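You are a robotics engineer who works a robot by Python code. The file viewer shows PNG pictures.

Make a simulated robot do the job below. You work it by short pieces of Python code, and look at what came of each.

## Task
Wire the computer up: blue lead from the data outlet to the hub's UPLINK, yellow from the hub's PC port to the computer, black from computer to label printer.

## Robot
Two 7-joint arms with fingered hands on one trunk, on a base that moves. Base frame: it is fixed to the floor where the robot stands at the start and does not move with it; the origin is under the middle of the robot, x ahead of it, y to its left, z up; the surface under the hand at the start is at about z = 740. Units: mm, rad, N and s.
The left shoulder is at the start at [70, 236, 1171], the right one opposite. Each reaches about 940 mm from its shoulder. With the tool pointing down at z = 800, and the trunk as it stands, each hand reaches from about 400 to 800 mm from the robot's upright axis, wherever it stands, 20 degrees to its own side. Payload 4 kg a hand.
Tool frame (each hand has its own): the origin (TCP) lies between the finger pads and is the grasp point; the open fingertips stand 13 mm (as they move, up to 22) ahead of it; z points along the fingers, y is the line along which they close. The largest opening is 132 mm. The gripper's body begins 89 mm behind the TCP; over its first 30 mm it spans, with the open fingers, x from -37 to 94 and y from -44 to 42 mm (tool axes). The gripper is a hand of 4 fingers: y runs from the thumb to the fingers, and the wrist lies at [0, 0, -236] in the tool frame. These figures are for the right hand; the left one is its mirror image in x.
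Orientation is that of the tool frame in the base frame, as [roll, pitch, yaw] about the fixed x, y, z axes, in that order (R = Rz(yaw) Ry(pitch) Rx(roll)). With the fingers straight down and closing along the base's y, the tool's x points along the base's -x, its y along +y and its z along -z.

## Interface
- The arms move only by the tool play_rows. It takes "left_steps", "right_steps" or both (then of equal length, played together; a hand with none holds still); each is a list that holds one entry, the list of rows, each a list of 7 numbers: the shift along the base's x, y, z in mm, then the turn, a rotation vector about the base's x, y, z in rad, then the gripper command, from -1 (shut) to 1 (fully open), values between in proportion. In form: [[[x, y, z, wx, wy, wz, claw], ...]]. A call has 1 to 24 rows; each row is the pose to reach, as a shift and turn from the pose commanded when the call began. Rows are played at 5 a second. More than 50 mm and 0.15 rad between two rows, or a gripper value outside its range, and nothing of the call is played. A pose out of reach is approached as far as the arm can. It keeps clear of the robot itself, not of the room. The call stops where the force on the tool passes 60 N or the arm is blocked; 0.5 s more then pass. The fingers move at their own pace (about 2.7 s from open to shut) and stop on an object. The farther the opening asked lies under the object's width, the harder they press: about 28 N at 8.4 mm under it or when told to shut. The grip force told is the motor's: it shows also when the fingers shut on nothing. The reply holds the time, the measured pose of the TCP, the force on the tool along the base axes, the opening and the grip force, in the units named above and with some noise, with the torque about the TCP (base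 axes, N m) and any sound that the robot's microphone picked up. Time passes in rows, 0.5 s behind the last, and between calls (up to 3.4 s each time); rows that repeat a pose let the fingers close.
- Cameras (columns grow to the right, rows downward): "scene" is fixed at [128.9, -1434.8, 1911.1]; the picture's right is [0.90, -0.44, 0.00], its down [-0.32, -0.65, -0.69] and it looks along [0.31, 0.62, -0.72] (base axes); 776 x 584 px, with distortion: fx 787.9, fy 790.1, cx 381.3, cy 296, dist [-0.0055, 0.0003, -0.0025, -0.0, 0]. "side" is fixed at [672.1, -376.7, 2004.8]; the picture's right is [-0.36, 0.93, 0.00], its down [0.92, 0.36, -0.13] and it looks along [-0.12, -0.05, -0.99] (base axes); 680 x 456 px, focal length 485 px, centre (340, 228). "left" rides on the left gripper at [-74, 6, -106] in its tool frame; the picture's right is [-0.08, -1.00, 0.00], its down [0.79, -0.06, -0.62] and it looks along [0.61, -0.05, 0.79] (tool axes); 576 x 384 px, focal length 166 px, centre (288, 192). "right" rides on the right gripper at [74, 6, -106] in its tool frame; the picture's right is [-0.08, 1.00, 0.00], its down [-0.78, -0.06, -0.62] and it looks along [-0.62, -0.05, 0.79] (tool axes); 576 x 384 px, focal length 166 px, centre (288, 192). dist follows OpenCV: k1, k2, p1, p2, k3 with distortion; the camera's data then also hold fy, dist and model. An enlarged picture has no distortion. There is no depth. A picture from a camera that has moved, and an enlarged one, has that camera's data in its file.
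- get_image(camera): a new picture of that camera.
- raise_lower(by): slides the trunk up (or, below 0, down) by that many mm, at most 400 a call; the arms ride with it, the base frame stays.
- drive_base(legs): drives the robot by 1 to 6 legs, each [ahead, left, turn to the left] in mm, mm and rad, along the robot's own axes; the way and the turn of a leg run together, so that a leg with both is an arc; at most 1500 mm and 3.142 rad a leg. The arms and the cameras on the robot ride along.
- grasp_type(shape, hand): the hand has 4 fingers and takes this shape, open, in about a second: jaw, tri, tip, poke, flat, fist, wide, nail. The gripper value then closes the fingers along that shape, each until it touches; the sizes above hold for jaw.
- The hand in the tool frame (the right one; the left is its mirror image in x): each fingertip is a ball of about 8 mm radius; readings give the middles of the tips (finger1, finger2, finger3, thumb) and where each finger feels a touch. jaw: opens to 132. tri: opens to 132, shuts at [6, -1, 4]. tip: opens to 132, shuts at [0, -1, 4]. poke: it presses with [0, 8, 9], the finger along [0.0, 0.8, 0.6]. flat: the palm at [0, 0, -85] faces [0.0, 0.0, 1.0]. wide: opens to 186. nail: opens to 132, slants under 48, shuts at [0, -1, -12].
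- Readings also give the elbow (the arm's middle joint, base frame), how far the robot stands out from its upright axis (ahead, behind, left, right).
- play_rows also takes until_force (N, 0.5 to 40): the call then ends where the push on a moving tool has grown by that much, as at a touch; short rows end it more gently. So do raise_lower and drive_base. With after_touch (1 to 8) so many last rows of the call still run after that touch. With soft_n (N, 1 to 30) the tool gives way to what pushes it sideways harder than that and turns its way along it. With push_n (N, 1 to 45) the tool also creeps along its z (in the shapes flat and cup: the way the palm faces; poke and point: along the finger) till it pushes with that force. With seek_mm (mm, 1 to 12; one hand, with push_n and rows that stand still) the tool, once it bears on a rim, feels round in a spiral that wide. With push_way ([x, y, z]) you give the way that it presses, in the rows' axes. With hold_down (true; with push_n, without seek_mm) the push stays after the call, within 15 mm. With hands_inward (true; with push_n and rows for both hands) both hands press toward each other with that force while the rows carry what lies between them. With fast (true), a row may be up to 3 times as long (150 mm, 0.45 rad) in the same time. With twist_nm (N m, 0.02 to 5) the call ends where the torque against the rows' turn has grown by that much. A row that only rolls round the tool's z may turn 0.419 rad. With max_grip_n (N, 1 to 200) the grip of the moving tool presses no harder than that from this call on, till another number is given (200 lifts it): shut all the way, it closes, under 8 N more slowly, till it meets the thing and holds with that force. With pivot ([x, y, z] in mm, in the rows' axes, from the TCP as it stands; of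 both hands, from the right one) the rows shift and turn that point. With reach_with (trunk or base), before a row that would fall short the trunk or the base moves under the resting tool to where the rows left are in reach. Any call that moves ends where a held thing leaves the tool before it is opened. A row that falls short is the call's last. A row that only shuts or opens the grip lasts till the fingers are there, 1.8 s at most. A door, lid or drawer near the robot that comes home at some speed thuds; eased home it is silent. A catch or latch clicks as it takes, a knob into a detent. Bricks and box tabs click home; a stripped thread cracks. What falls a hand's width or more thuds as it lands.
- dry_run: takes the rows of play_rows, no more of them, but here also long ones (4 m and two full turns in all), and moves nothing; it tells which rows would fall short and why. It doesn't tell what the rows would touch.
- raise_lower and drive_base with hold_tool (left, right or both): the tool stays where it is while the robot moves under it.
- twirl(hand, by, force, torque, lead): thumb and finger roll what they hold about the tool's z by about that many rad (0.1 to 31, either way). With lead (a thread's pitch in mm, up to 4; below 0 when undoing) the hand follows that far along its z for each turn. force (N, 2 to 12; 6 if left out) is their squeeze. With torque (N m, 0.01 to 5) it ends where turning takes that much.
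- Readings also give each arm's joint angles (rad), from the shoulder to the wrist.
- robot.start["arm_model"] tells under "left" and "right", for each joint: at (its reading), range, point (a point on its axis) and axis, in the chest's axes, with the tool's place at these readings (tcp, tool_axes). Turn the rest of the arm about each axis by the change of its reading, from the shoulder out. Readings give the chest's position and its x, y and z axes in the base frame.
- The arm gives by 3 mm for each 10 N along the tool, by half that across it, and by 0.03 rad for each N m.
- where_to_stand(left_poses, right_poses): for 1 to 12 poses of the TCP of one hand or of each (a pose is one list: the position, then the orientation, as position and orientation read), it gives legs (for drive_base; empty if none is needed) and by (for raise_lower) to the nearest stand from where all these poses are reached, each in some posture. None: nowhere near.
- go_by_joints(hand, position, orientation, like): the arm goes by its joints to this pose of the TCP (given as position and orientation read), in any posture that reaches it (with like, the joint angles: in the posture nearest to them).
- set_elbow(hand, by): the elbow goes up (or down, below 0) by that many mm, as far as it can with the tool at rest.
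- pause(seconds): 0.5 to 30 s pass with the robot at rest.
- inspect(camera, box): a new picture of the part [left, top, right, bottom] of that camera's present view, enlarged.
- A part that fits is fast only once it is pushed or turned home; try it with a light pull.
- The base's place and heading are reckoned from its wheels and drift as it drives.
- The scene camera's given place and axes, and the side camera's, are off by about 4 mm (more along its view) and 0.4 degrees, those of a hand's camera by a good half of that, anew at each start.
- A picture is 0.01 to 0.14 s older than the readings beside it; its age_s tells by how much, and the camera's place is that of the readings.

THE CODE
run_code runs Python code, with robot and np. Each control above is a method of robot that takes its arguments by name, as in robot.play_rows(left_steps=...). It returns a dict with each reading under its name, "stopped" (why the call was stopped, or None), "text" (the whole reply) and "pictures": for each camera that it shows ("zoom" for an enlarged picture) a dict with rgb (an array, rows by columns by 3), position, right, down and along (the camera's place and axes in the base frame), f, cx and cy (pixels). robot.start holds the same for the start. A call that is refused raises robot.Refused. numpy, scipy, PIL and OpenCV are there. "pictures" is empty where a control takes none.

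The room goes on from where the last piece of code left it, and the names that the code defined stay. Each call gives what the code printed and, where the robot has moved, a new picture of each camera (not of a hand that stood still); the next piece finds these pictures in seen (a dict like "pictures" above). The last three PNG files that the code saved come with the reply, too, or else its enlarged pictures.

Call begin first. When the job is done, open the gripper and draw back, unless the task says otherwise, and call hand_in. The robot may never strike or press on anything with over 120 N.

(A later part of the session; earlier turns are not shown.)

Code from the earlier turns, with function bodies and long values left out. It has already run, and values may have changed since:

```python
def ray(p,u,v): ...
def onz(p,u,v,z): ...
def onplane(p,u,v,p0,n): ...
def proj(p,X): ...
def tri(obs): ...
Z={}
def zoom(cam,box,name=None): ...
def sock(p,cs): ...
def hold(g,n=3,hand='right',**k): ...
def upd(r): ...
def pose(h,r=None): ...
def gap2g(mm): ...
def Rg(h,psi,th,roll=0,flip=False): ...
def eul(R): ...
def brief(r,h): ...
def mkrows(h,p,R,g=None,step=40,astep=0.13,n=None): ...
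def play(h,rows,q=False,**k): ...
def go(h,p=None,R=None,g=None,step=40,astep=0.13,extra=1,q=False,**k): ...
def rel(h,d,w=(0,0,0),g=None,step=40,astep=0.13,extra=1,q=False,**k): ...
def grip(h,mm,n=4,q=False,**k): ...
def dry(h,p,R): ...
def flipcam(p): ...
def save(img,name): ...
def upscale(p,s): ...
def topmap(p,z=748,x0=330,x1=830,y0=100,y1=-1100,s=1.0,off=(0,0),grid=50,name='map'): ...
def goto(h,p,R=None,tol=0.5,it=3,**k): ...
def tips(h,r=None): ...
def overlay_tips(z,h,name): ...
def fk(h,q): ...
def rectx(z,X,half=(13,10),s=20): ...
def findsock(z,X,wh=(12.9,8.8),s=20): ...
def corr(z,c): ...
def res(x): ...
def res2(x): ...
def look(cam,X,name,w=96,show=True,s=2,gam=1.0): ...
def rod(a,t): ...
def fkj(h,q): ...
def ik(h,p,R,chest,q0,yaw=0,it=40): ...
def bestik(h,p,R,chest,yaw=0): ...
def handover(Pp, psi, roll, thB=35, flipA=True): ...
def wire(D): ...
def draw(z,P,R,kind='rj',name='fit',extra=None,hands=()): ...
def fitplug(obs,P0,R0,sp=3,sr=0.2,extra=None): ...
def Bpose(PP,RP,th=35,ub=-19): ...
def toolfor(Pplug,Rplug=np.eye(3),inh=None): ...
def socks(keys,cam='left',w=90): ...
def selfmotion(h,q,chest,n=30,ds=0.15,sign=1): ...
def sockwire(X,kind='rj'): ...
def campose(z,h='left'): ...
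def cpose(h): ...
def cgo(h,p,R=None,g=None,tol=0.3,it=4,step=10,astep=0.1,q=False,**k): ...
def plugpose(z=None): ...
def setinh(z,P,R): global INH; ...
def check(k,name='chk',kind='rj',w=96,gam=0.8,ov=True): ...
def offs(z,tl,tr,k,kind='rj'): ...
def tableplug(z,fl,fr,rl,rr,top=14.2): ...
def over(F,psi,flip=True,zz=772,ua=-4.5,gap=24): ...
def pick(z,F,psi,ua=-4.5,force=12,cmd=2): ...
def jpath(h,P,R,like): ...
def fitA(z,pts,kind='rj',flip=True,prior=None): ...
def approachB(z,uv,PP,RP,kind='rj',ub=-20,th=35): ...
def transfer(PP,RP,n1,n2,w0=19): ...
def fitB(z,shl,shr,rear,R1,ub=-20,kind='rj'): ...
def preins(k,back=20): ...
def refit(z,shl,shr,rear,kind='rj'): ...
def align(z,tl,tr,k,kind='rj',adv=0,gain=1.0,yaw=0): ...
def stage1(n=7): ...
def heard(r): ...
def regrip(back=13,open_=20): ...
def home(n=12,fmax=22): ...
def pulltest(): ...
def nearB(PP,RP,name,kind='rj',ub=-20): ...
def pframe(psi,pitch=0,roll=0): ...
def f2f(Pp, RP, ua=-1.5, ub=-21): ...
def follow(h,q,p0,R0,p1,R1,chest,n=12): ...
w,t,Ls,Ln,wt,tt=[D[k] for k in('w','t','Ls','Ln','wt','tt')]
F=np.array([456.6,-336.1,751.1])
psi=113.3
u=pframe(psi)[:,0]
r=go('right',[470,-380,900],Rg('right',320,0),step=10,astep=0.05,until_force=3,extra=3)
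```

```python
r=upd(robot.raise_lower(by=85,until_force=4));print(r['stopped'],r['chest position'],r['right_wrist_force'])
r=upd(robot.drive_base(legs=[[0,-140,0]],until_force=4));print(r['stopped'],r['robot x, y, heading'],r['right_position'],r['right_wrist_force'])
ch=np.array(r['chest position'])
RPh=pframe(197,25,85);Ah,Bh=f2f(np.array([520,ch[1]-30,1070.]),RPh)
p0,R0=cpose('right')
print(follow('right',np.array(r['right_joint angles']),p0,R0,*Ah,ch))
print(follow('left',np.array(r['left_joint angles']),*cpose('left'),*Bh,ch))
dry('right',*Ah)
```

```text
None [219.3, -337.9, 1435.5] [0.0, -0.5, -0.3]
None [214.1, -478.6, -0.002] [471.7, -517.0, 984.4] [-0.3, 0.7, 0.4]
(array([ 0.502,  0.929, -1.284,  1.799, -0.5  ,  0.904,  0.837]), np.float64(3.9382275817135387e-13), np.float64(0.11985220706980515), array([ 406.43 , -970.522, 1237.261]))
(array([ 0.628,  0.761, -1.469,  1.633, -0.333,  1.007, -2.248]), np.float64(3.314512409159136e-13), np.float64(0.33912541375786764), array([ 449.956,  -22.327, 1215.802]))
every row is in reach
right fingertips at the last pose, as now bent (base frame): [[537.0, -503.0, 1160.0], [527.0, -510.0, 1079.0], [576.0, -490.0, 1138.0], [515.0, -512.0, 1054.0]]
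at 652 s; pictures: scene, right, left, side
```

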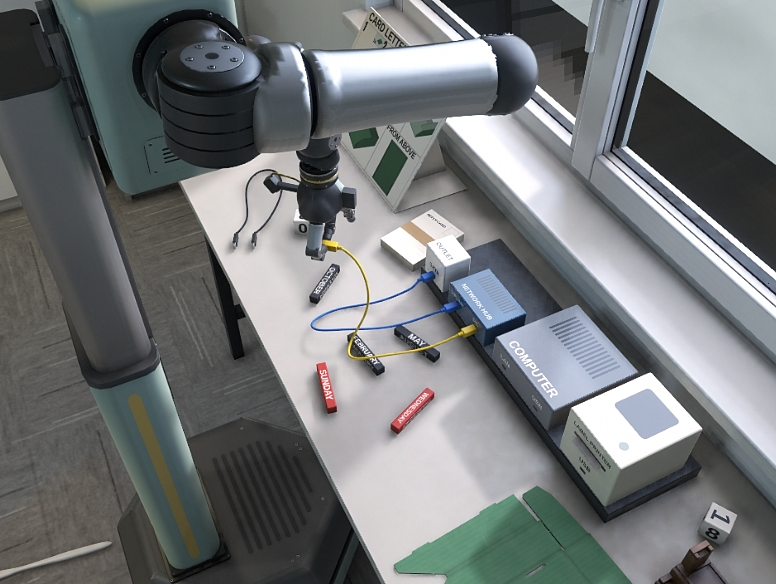

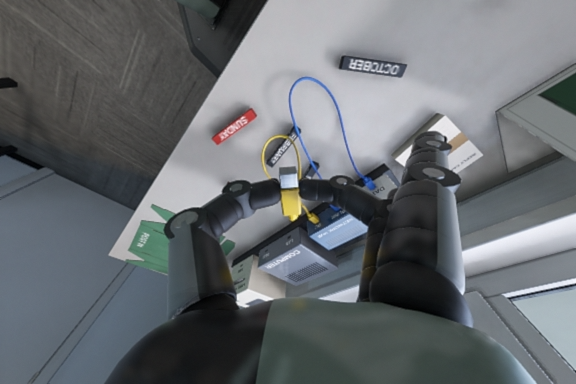

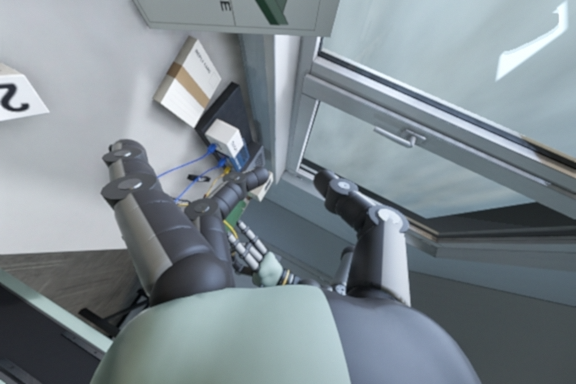

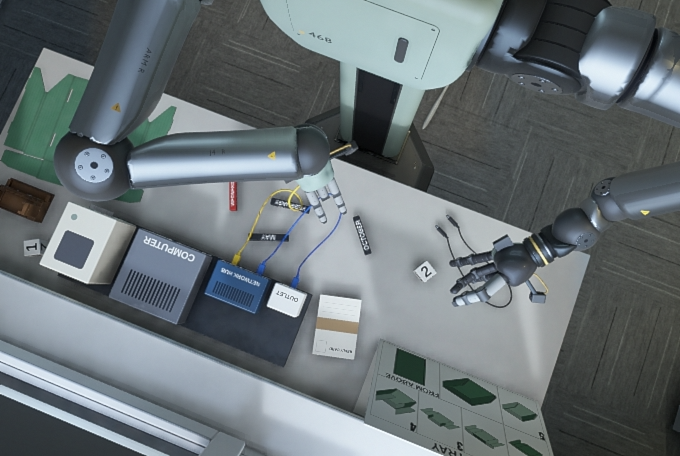

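```python
r=go('right',*Ah,step=10,astep=0.07,until_force=3,extra=2);print(r.get('right_touch'),r['right_joint angles'])
if not r['stopped']:
    r=upd(robot.drive_base(legs=[[0,-150,0]],until_force=4));print(r['stopped'],r['robot x, y, heading'],r['right_position'],r['right_wrist_force'])
r=rel('right',[0,0,0],extra=5)
p,R=cpose('right')
z=look('right',p-8*R[:,2],'y7',w=96,s=2,gam=0.8)
```

```text
right p [ 518.8 -498.6 1068.9] z [-0.262  0.962  0.08 ] F [0.35, 0.1, 0.09] T [0.0, 0.01, 0.0] gap 9.6 gf 11.6 stop None
[None, [1.1, 5.9, -11.6], None, [-0.2, -8.5, -13.4]] [0.922, 0.92, -1.927, 1.812, 0.068, 0.93, 1.103]
None [216.2, -632.1, -0.007] [518.0, -650.3, 1068.0] [0.5, -0.1, -0.6]
right p [ 517.3 -650.8 1067.3] z [-0.262  0.962  0.08 ] F [0.0, -0.15, -0.21] T [0.0, -0.01, 0.0] gap 9.6 gf 11.9 stop None
at 665 s; pictures: scene, right, left, side, v123_y7.png
```

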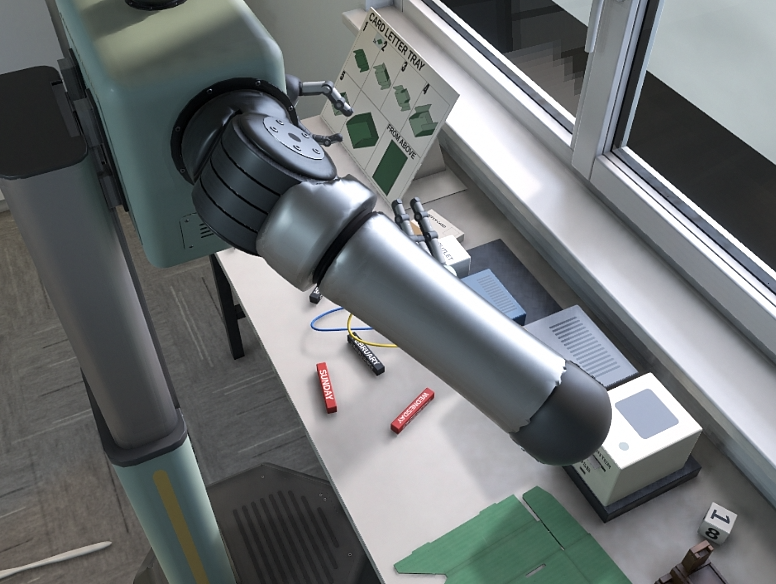

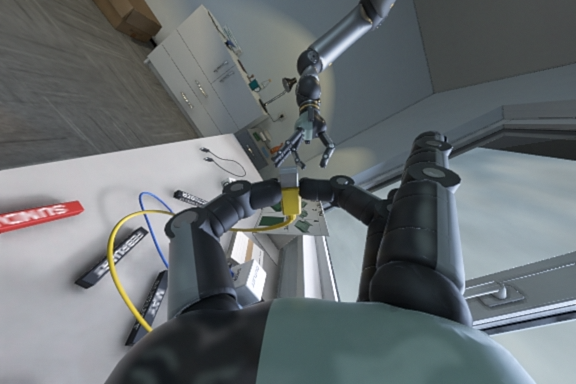

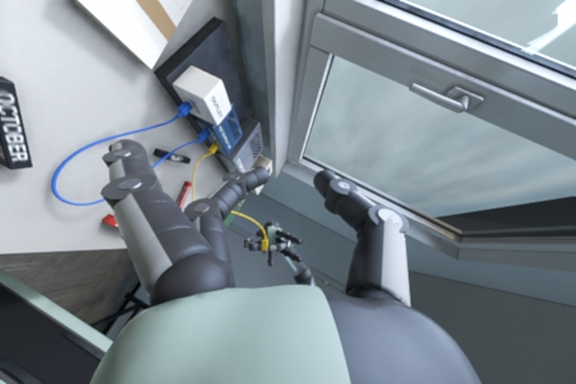

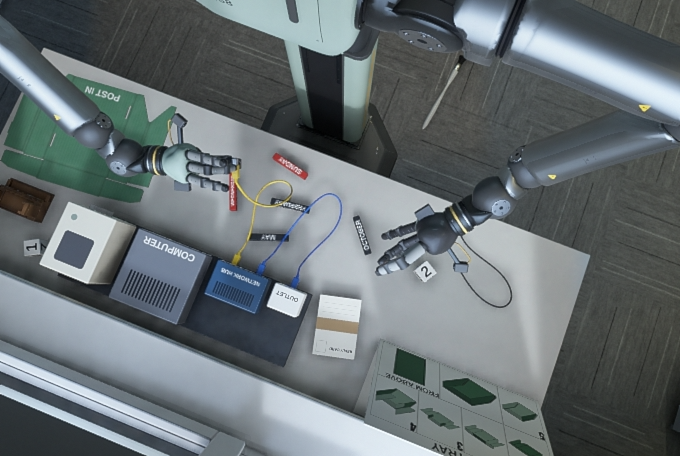

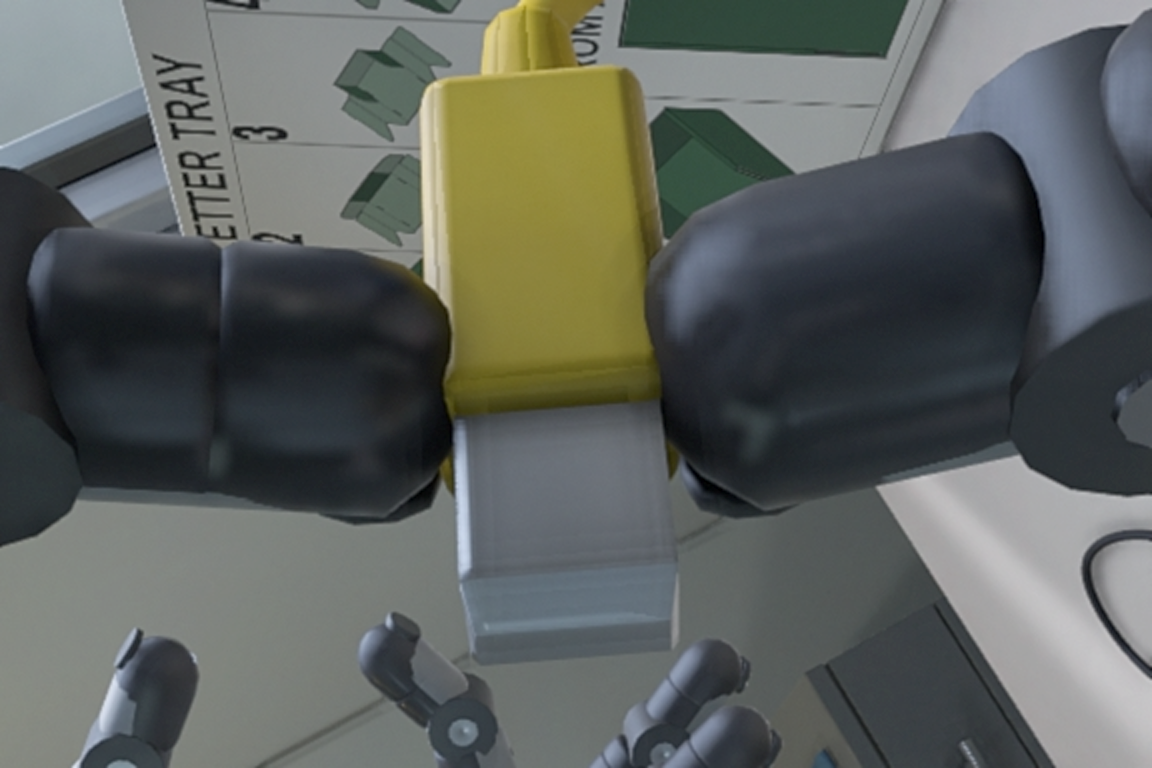

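```python
z=Z['y7'];pA,RA=campose(z,'right');R0=RA.copy();P0=pA+2.5*R0[:,0]-8.5*R0[:,2]
ob=[(z,(0,w,-t),(455,418)),(z,(0,-w,-t),(660,401)),(z,(Ls,w,-t),(462,580)),(z,(Ls,-w,-t),(678,561)),(z,(-25.6,7.1,-5.6),(426,82)),(z,(-25.6,-7.1,-5.6),(634,67)),(z,(Ln,wt,tt),(476,664)),(z,(Ln,-wt,tt),(670,650))]
PP,RP=fitplug(ob,P0,R0,sp=[2,1.2,1],sr=[0.05,0.05,0.05]);draw(z,PP,RP,name='fit',hands=['right'])
print(PP,[RP.T@(x-PP) for x in tips('right',z['st'])])
pB,RB=Bpose(PP,RP,ub=-20.5)
pre=pB-110*RB[:,2]
dry('left',pre,RB)
r=go('left',pre+[0,60,0],RB,step=25,astep=0.1,until_force=5,extra=1)
r=go('left',pB-70*RB[:,2],RB,g=gap2g(34),step=15,until_force=4,extra=3);print(r['left_joint angles'])
z=look('left',PP,'y8',w=160,show=False);draw(z,PP,RP,hands=['left'],name='fit2')
```

```text
fit rms mm 0.264 shift [ 0.344 -0.486  0.687] turn deg [1.675 0.165 1.18 ]
[ 516.655 -656.676 1067.154] [array([22.382, 89.533,  1.648]), array([-2.361, 11.231, -5.553]), array([-23.777,  87.032,   2.808]), array([ -2.432, -14.221,  -6.785])]
every row is in reach
left fingertips at the last pose, as now bent (base frame): [[544.0, -548.0, 932.0], [552.0, -552.0, 1014.0], [504.0, -535.0, 952.0], [576.0, -546.0, 1062.0]]
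left p [ 564.6 -485.3 1034.2] z [-0.262 -0.942  0.209] F [0.6, -1.4, 0.5] T [0.03, -0.02, -0.01] gap 36.3 gf 0.1 stop None
left p [ 553.3 -581.  1043.1] z [-0.264 -0.942  0.205] F [0.04, 0.37, 0.03] T [0.04, 0.03, 0.02] gap 33.9 gf 0.1 stop None
[0.6, 0.831, -1.421, 1.515, -0.45, 1.194, -2.377]
at 677 s; pictures: scene, left, side, v124_fit.png, v125_fit2.png
```

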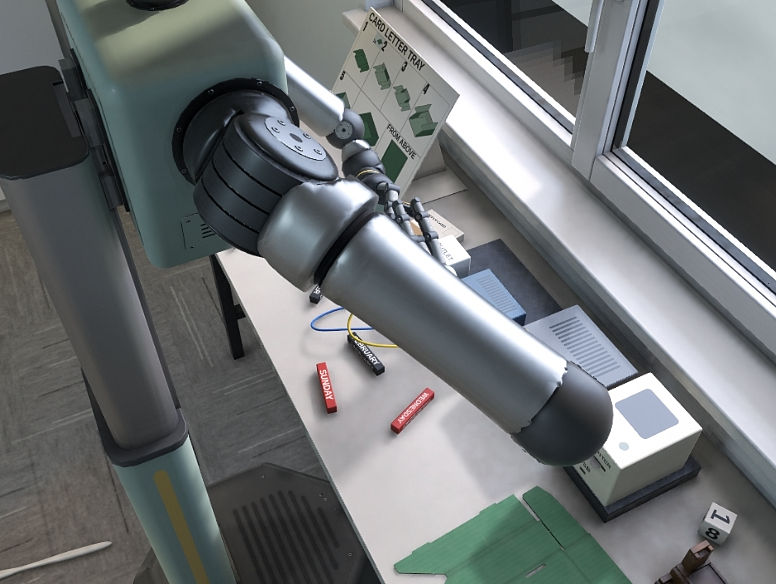

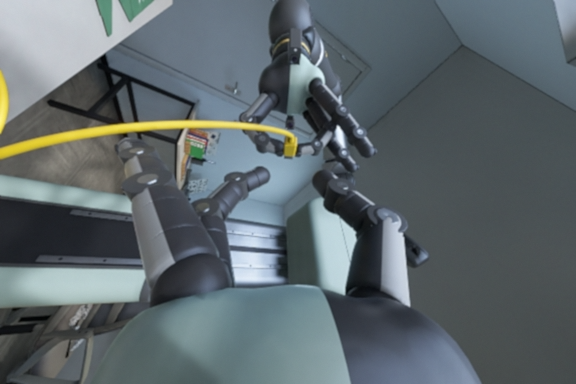

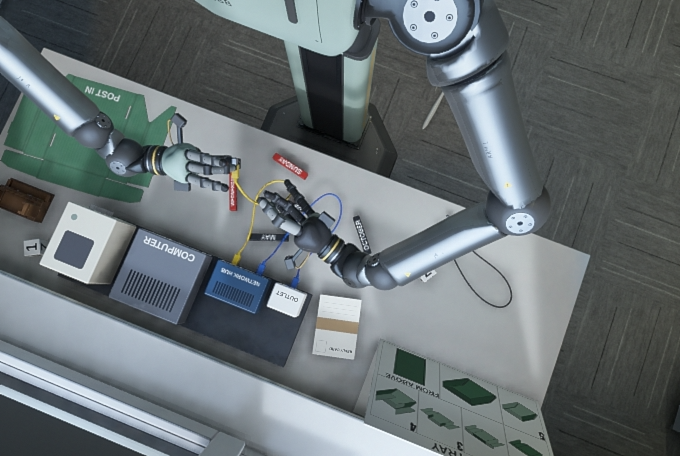

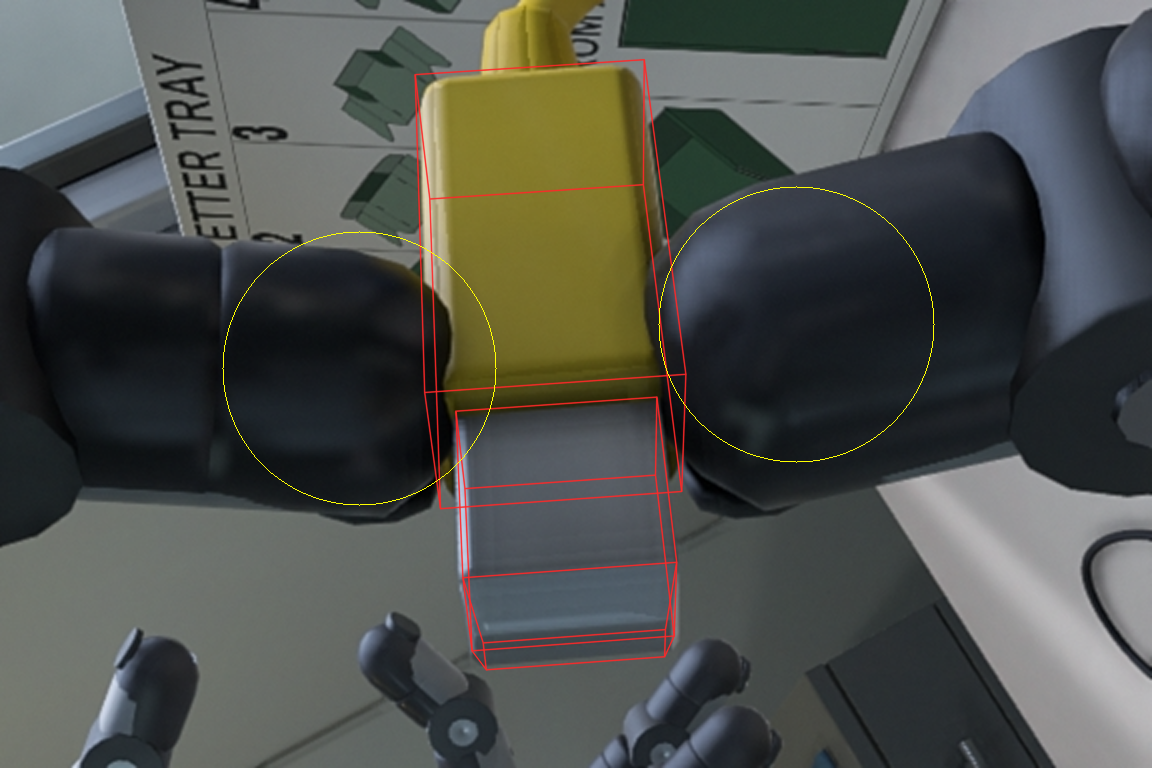

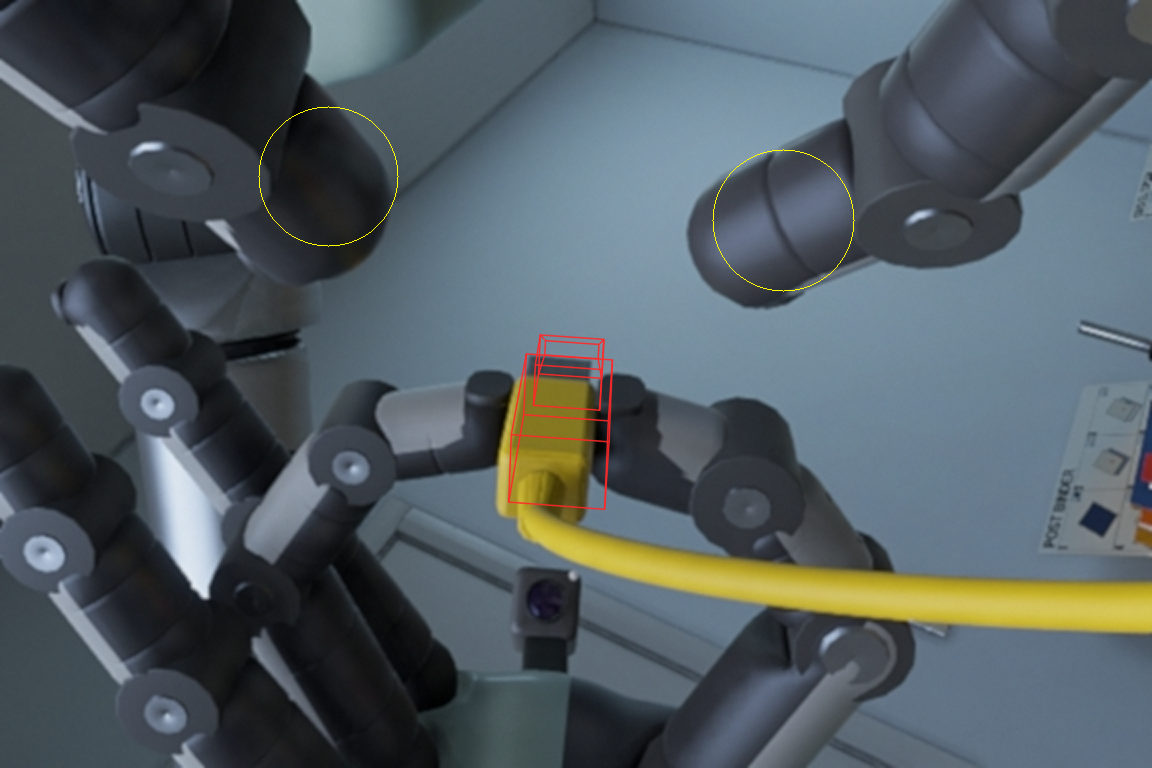

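```python
X=PP-26*RP[:,0];Xn=onplane(Z['y8'],543,484,X,RP[:,0]);sh=Xn-X;print(RP.T@sh)
pB,RB=Bpose(PP+sh,RP,ub=-21)
p,R=campose(Z['y8'])
r=rel('left',pB-22*RB[:,2]-p,step=6,extra=3,until_force=3,g=gap2g(30));print(r.get('left_touch'),r.get('right_touch'))
z=look('left',PP,'y9',w=110,show=False);z2=dict(z);z2['rgb']=(255*(z['rgb']/255.)**0.7).astype(np.uint8);draw(z2,PP+sh,RP,hands=['left']);print('rear centre px',proj(z,PP+sh-26*RP[:,0]))
z=look('right',PP-10*RP[:,0],'y10',w=160,s=1)
```

```text
[-0.     2.193 -2.345]
left p [ 541.8 -627.4 1054.8] z [-0.264 -0.942  0.205] F [-0.08, 0.03, 0.05] T [0.0, 0.02, 0.01] gap 28.9 gf 0.1 stop None
None [None, [-0.2, 6.1, -11.1], None, [-0.1, -8.1, -11.8]]
rear centre px [524.817 531.775]
at 680 s; pictures: scene, left, side, v126_fit.png, v127_y10.png
```

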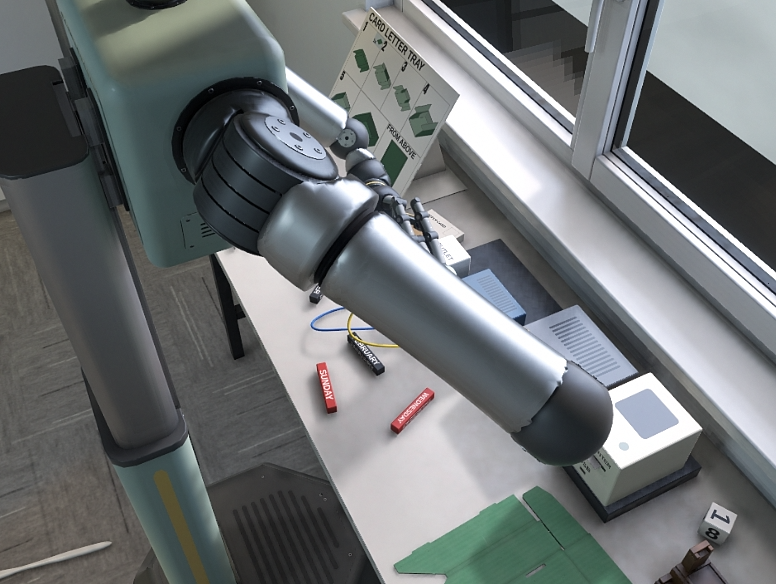

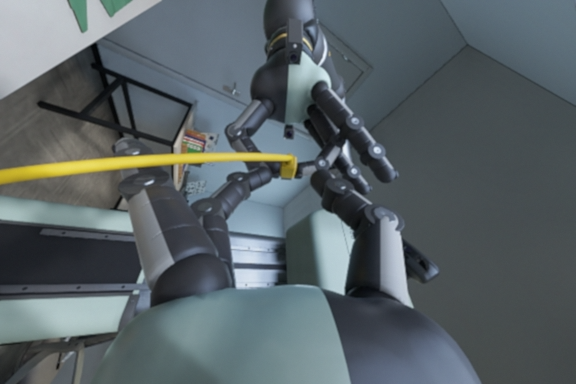

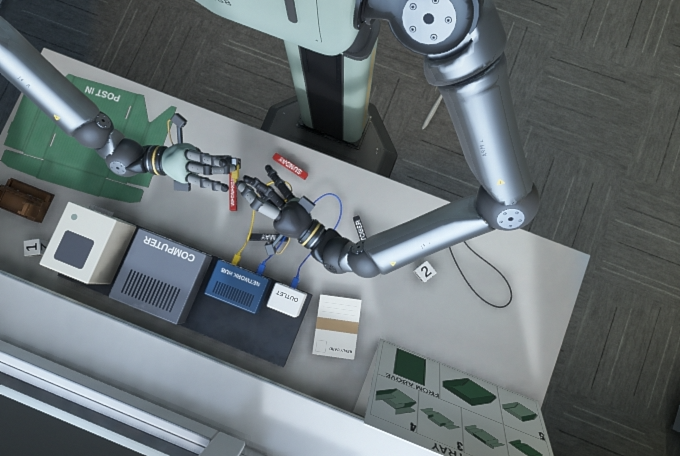

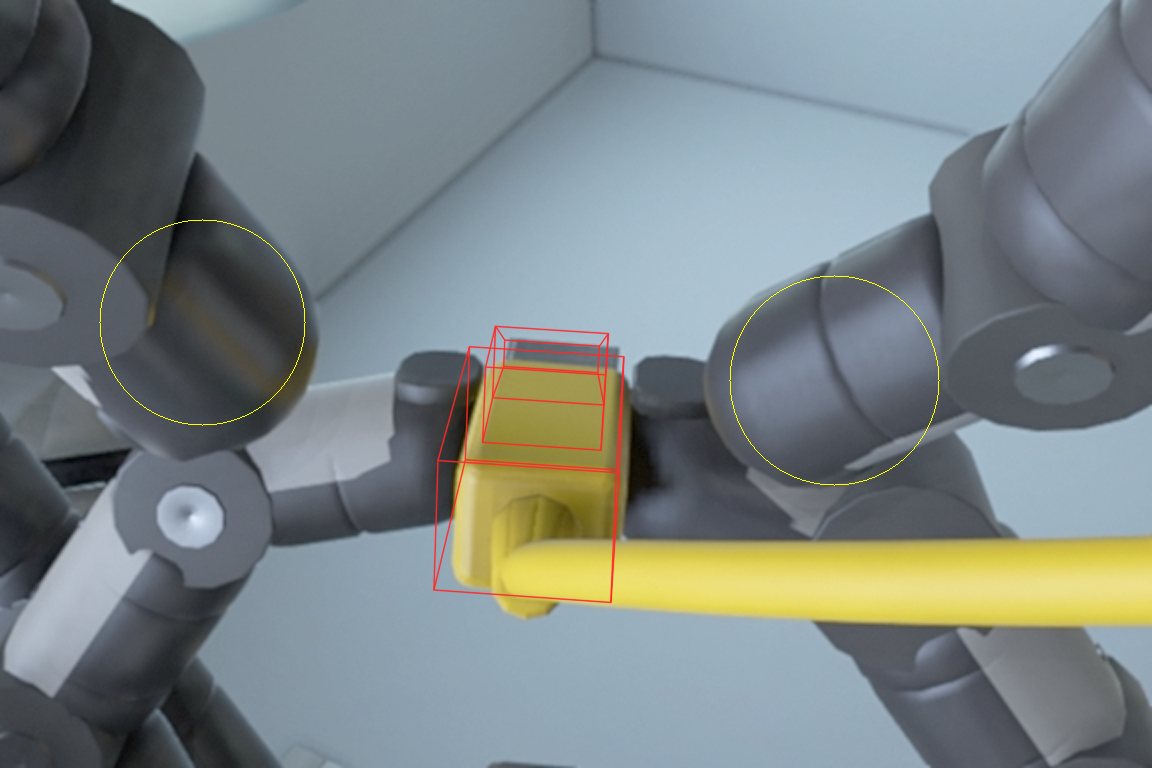

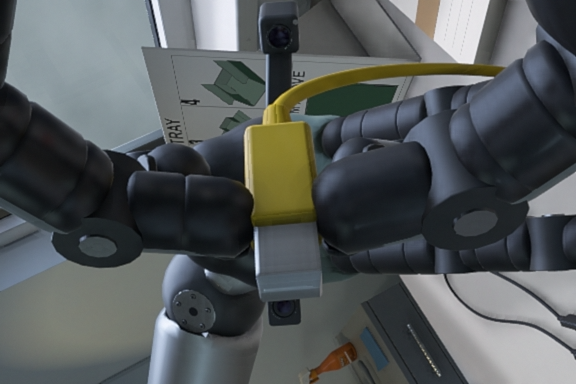

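```python
PPl=approachB(Z['y9'],(534,531),PP+sh,RP,ub=-21)
r=grip('left',19,n=5);print(r.get('left_touch'),r.get('right_touch'),r['right_mean force'])
z=look('left',PPl,'y11',w=110,show=False);z2=dict(z);z2['rgb']=(255*(z['rgb']/255.)**0.7).astype(np.uint8);draw(z2,PPl,RP,hands=['left'])
z=look('right',PP-10*RP[:,0],'y12',w=110,s=2,gam=0.7)
```

```text
shift uwt [ 0.    -0.757  0.14 ]
left p [ 538.5 -650.  1058.2] z [-0.264 -0.942  0.205] F [0.24, 0.12, 0.03] T [0.02, 0.05, 0.02] gap 29.0 gf 0.0 stop None
None
left p [ 538.6 -650.2 1058.5] z [-0.271 -0.94   0.209] F [-0.2, -0.03, -0.48] T [0.01, 0.02, 0.01] gap 18.8 gf 0.0 stop None
None [None, [-0.5, 6.6, -12.0], None, [-0.3, -8.1, -12.0]] [0.29, 0.21, 0.21]
at 684 s; pictures: scene, left, side, v128_fit.png, v129_y12.png
```

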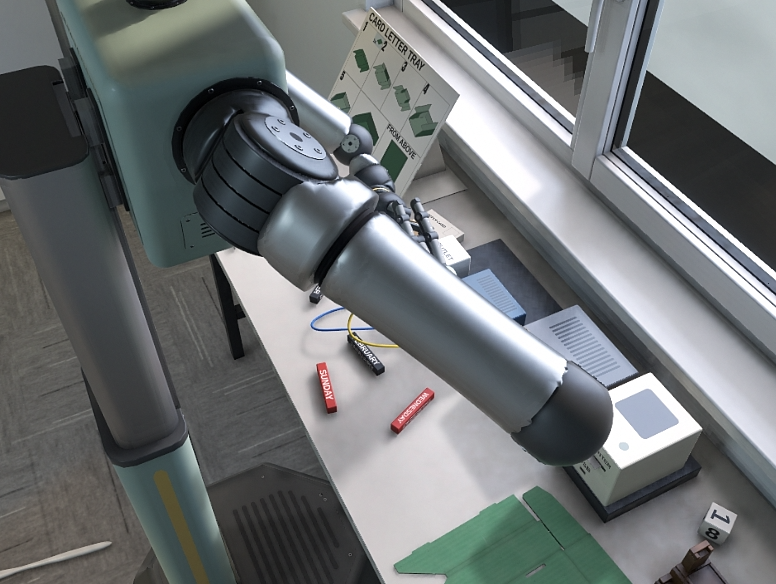

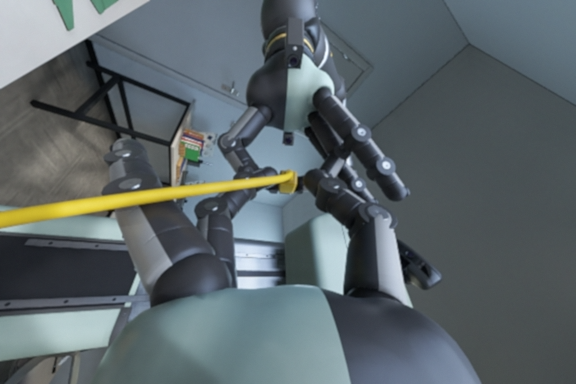

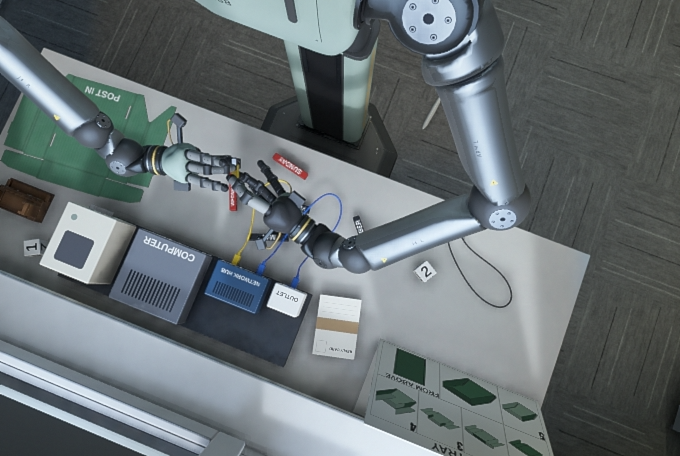

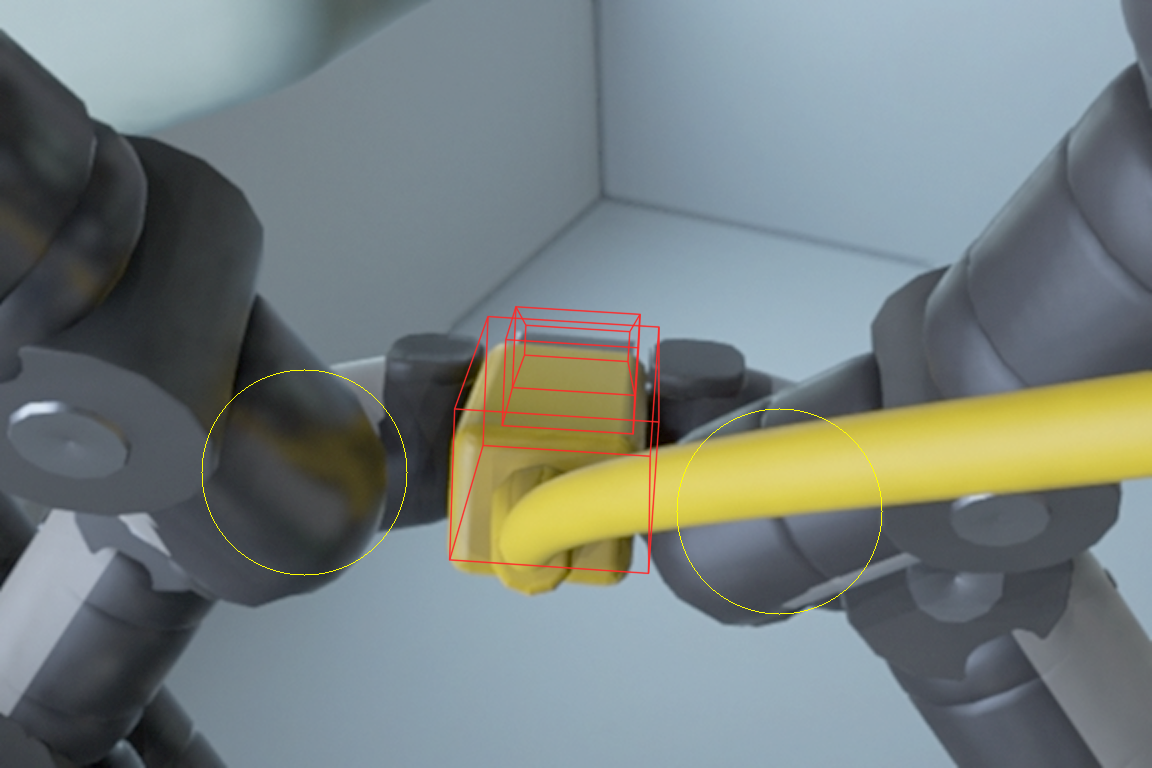

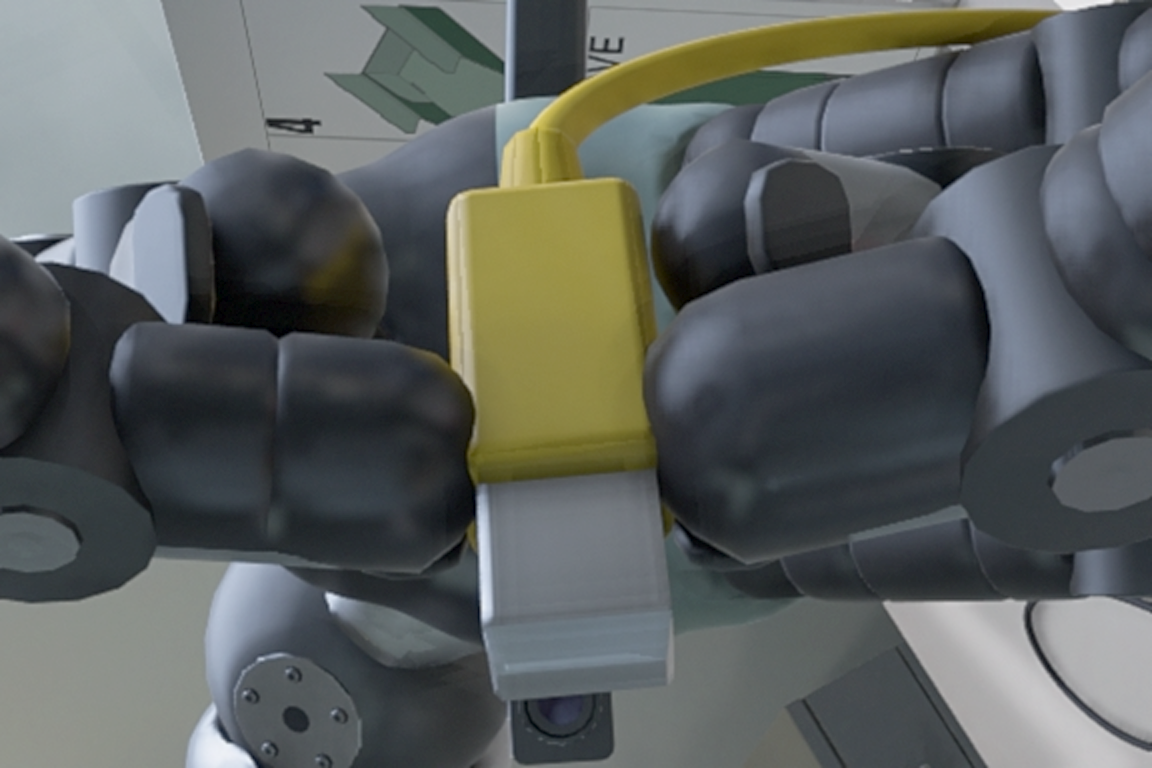

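```python
r=rel('left',RP@np.array([2.4,-2.0,1.4]),step=0.8,extra=4,until_force=2.5);print(r.get('left_touch'),r.get('right_touch'))
z=look('left',PPl,'y11',w=110,show=True,gam=0.7)
z=look('right',PP-10*RP[:,0],'y12',w=110,s=2,gam=0.7)
```

```text
left p [ 535.9 -648.8 1059.2] z [-0.269 -0.94   0.209] F [1.2, 0.2, -1.6] T [-0.03, -0.02, 0.03] gap 17.1 gf 0.0 stop stopped in row 6 (left hand): the force on the tool changed by as much as was asked (hand on the other arm); the commanded pose now lies on the row's line, as far along as the tool got
   > stopped in row 6 (left hand): the force on the tool changed by as much as was asked (hand on the other arm); the commanded pose now lies on the row's line, as far along as the tool got
[None, [4.9, 15.9, 15.4], None, None] [None, [0.3, 6.4, -11.1], None, [-2.4, -9.1, -11.9]]
at 685 s; pictures: scene, side, v130_y11.png, v131_y12.png
```

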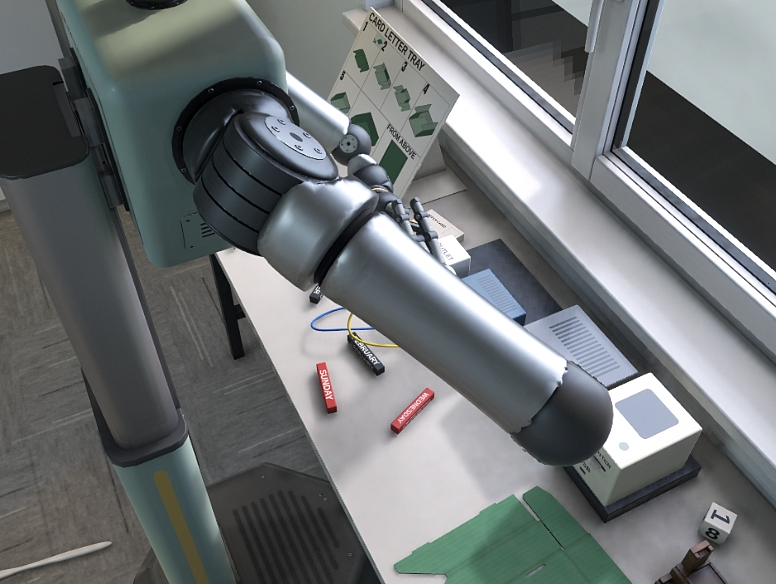

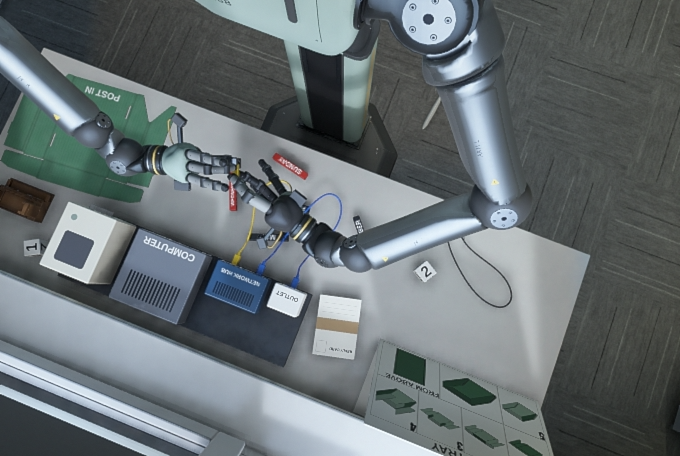

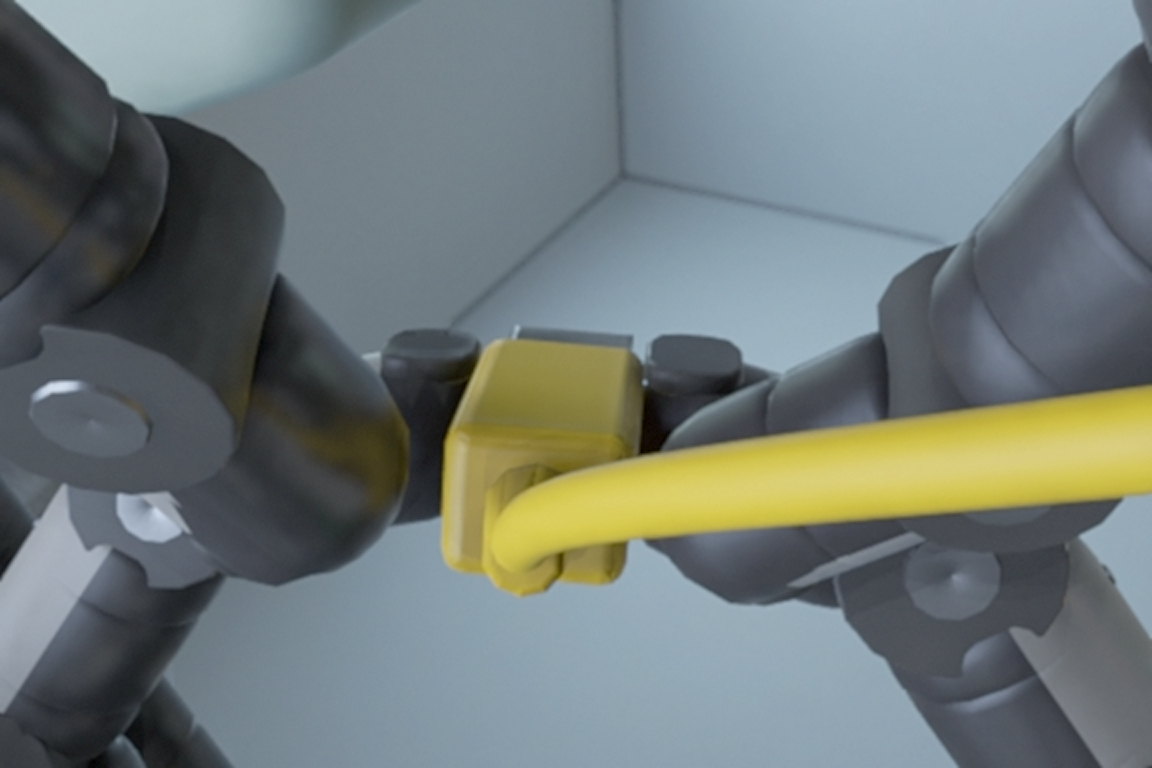

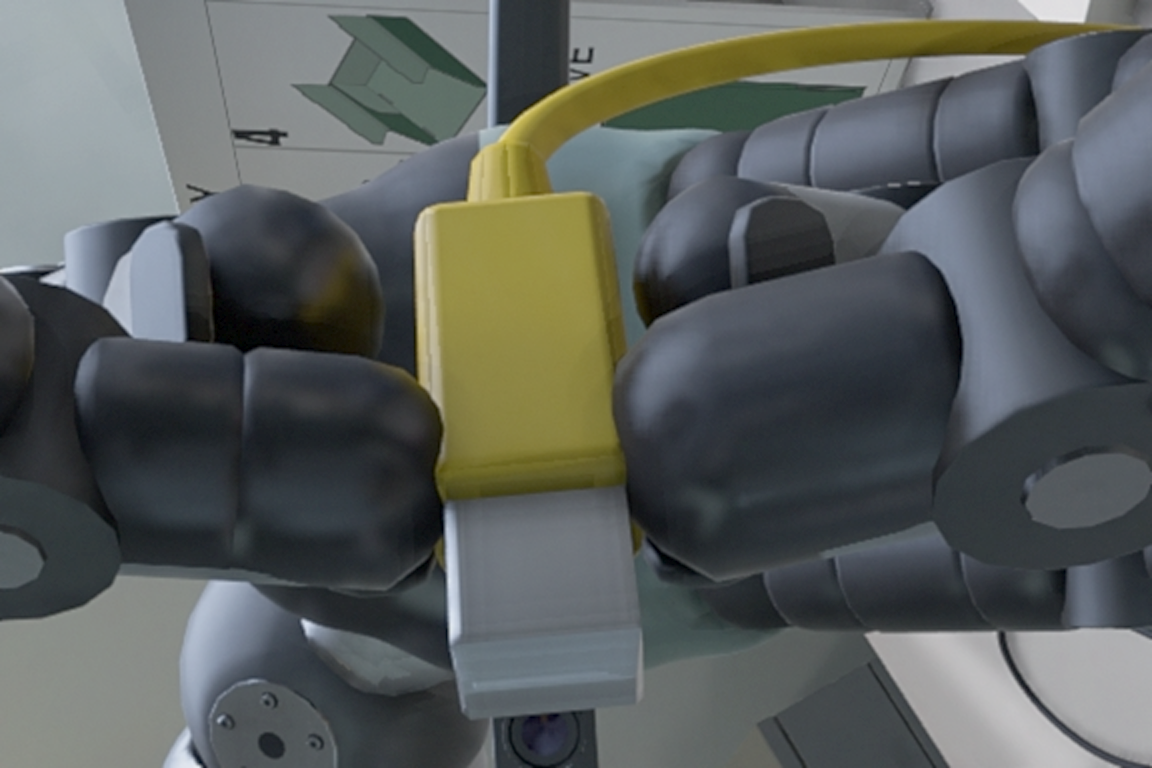

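```python
r=rel('left',RP@np.array([0,0,1.3]),step=0.7,extra=4);print(r.get('left_touch'),r.get('right_touch'))
r=grip('left',6,n=8,max_grip_n=8);print(r.get('left_touch'),r.get('right_touch'),r['right_mean force'])
z=look('left',PPl,'y11',w=110,show=True,gam=0.7)
z=look('right',PP-10*RP[:,0],'y12',w=110,s=2,gam=0.7)
```

```text
left p [ 534.9 -647.9 1057.2] z [-0.271 -0.94   0.209] F [1.22, -0.17, -0.24] T [0.02, -0.01, 0.03] gap 18.9 gf 0.1 stop None
[None, [4.9, 16.4, 13.9], None, None] [None, [0.1, 5.9, -10.9], None, [-1.2, -8.9, -11.1]]
left p [ 534.9 -647.9 1057.2] z [-0.271 -0.94   0.209] F [0.98, -0.26, 0.03] T [0.05, -0.01, 0.02] gap 11.0 gf 3.6 stop None
[None, [0.7, 7.8, 6.9], None, [-0.1, -8.1, 3.7]] [None, [-0.2, 5.5, -10.8], None, [0.1, -8.5, -11.6]] [-1.03, 0.22, 0.08]
at 689 s; pictures: scene, left, side, v132_y11.png, v133_y12.png
```

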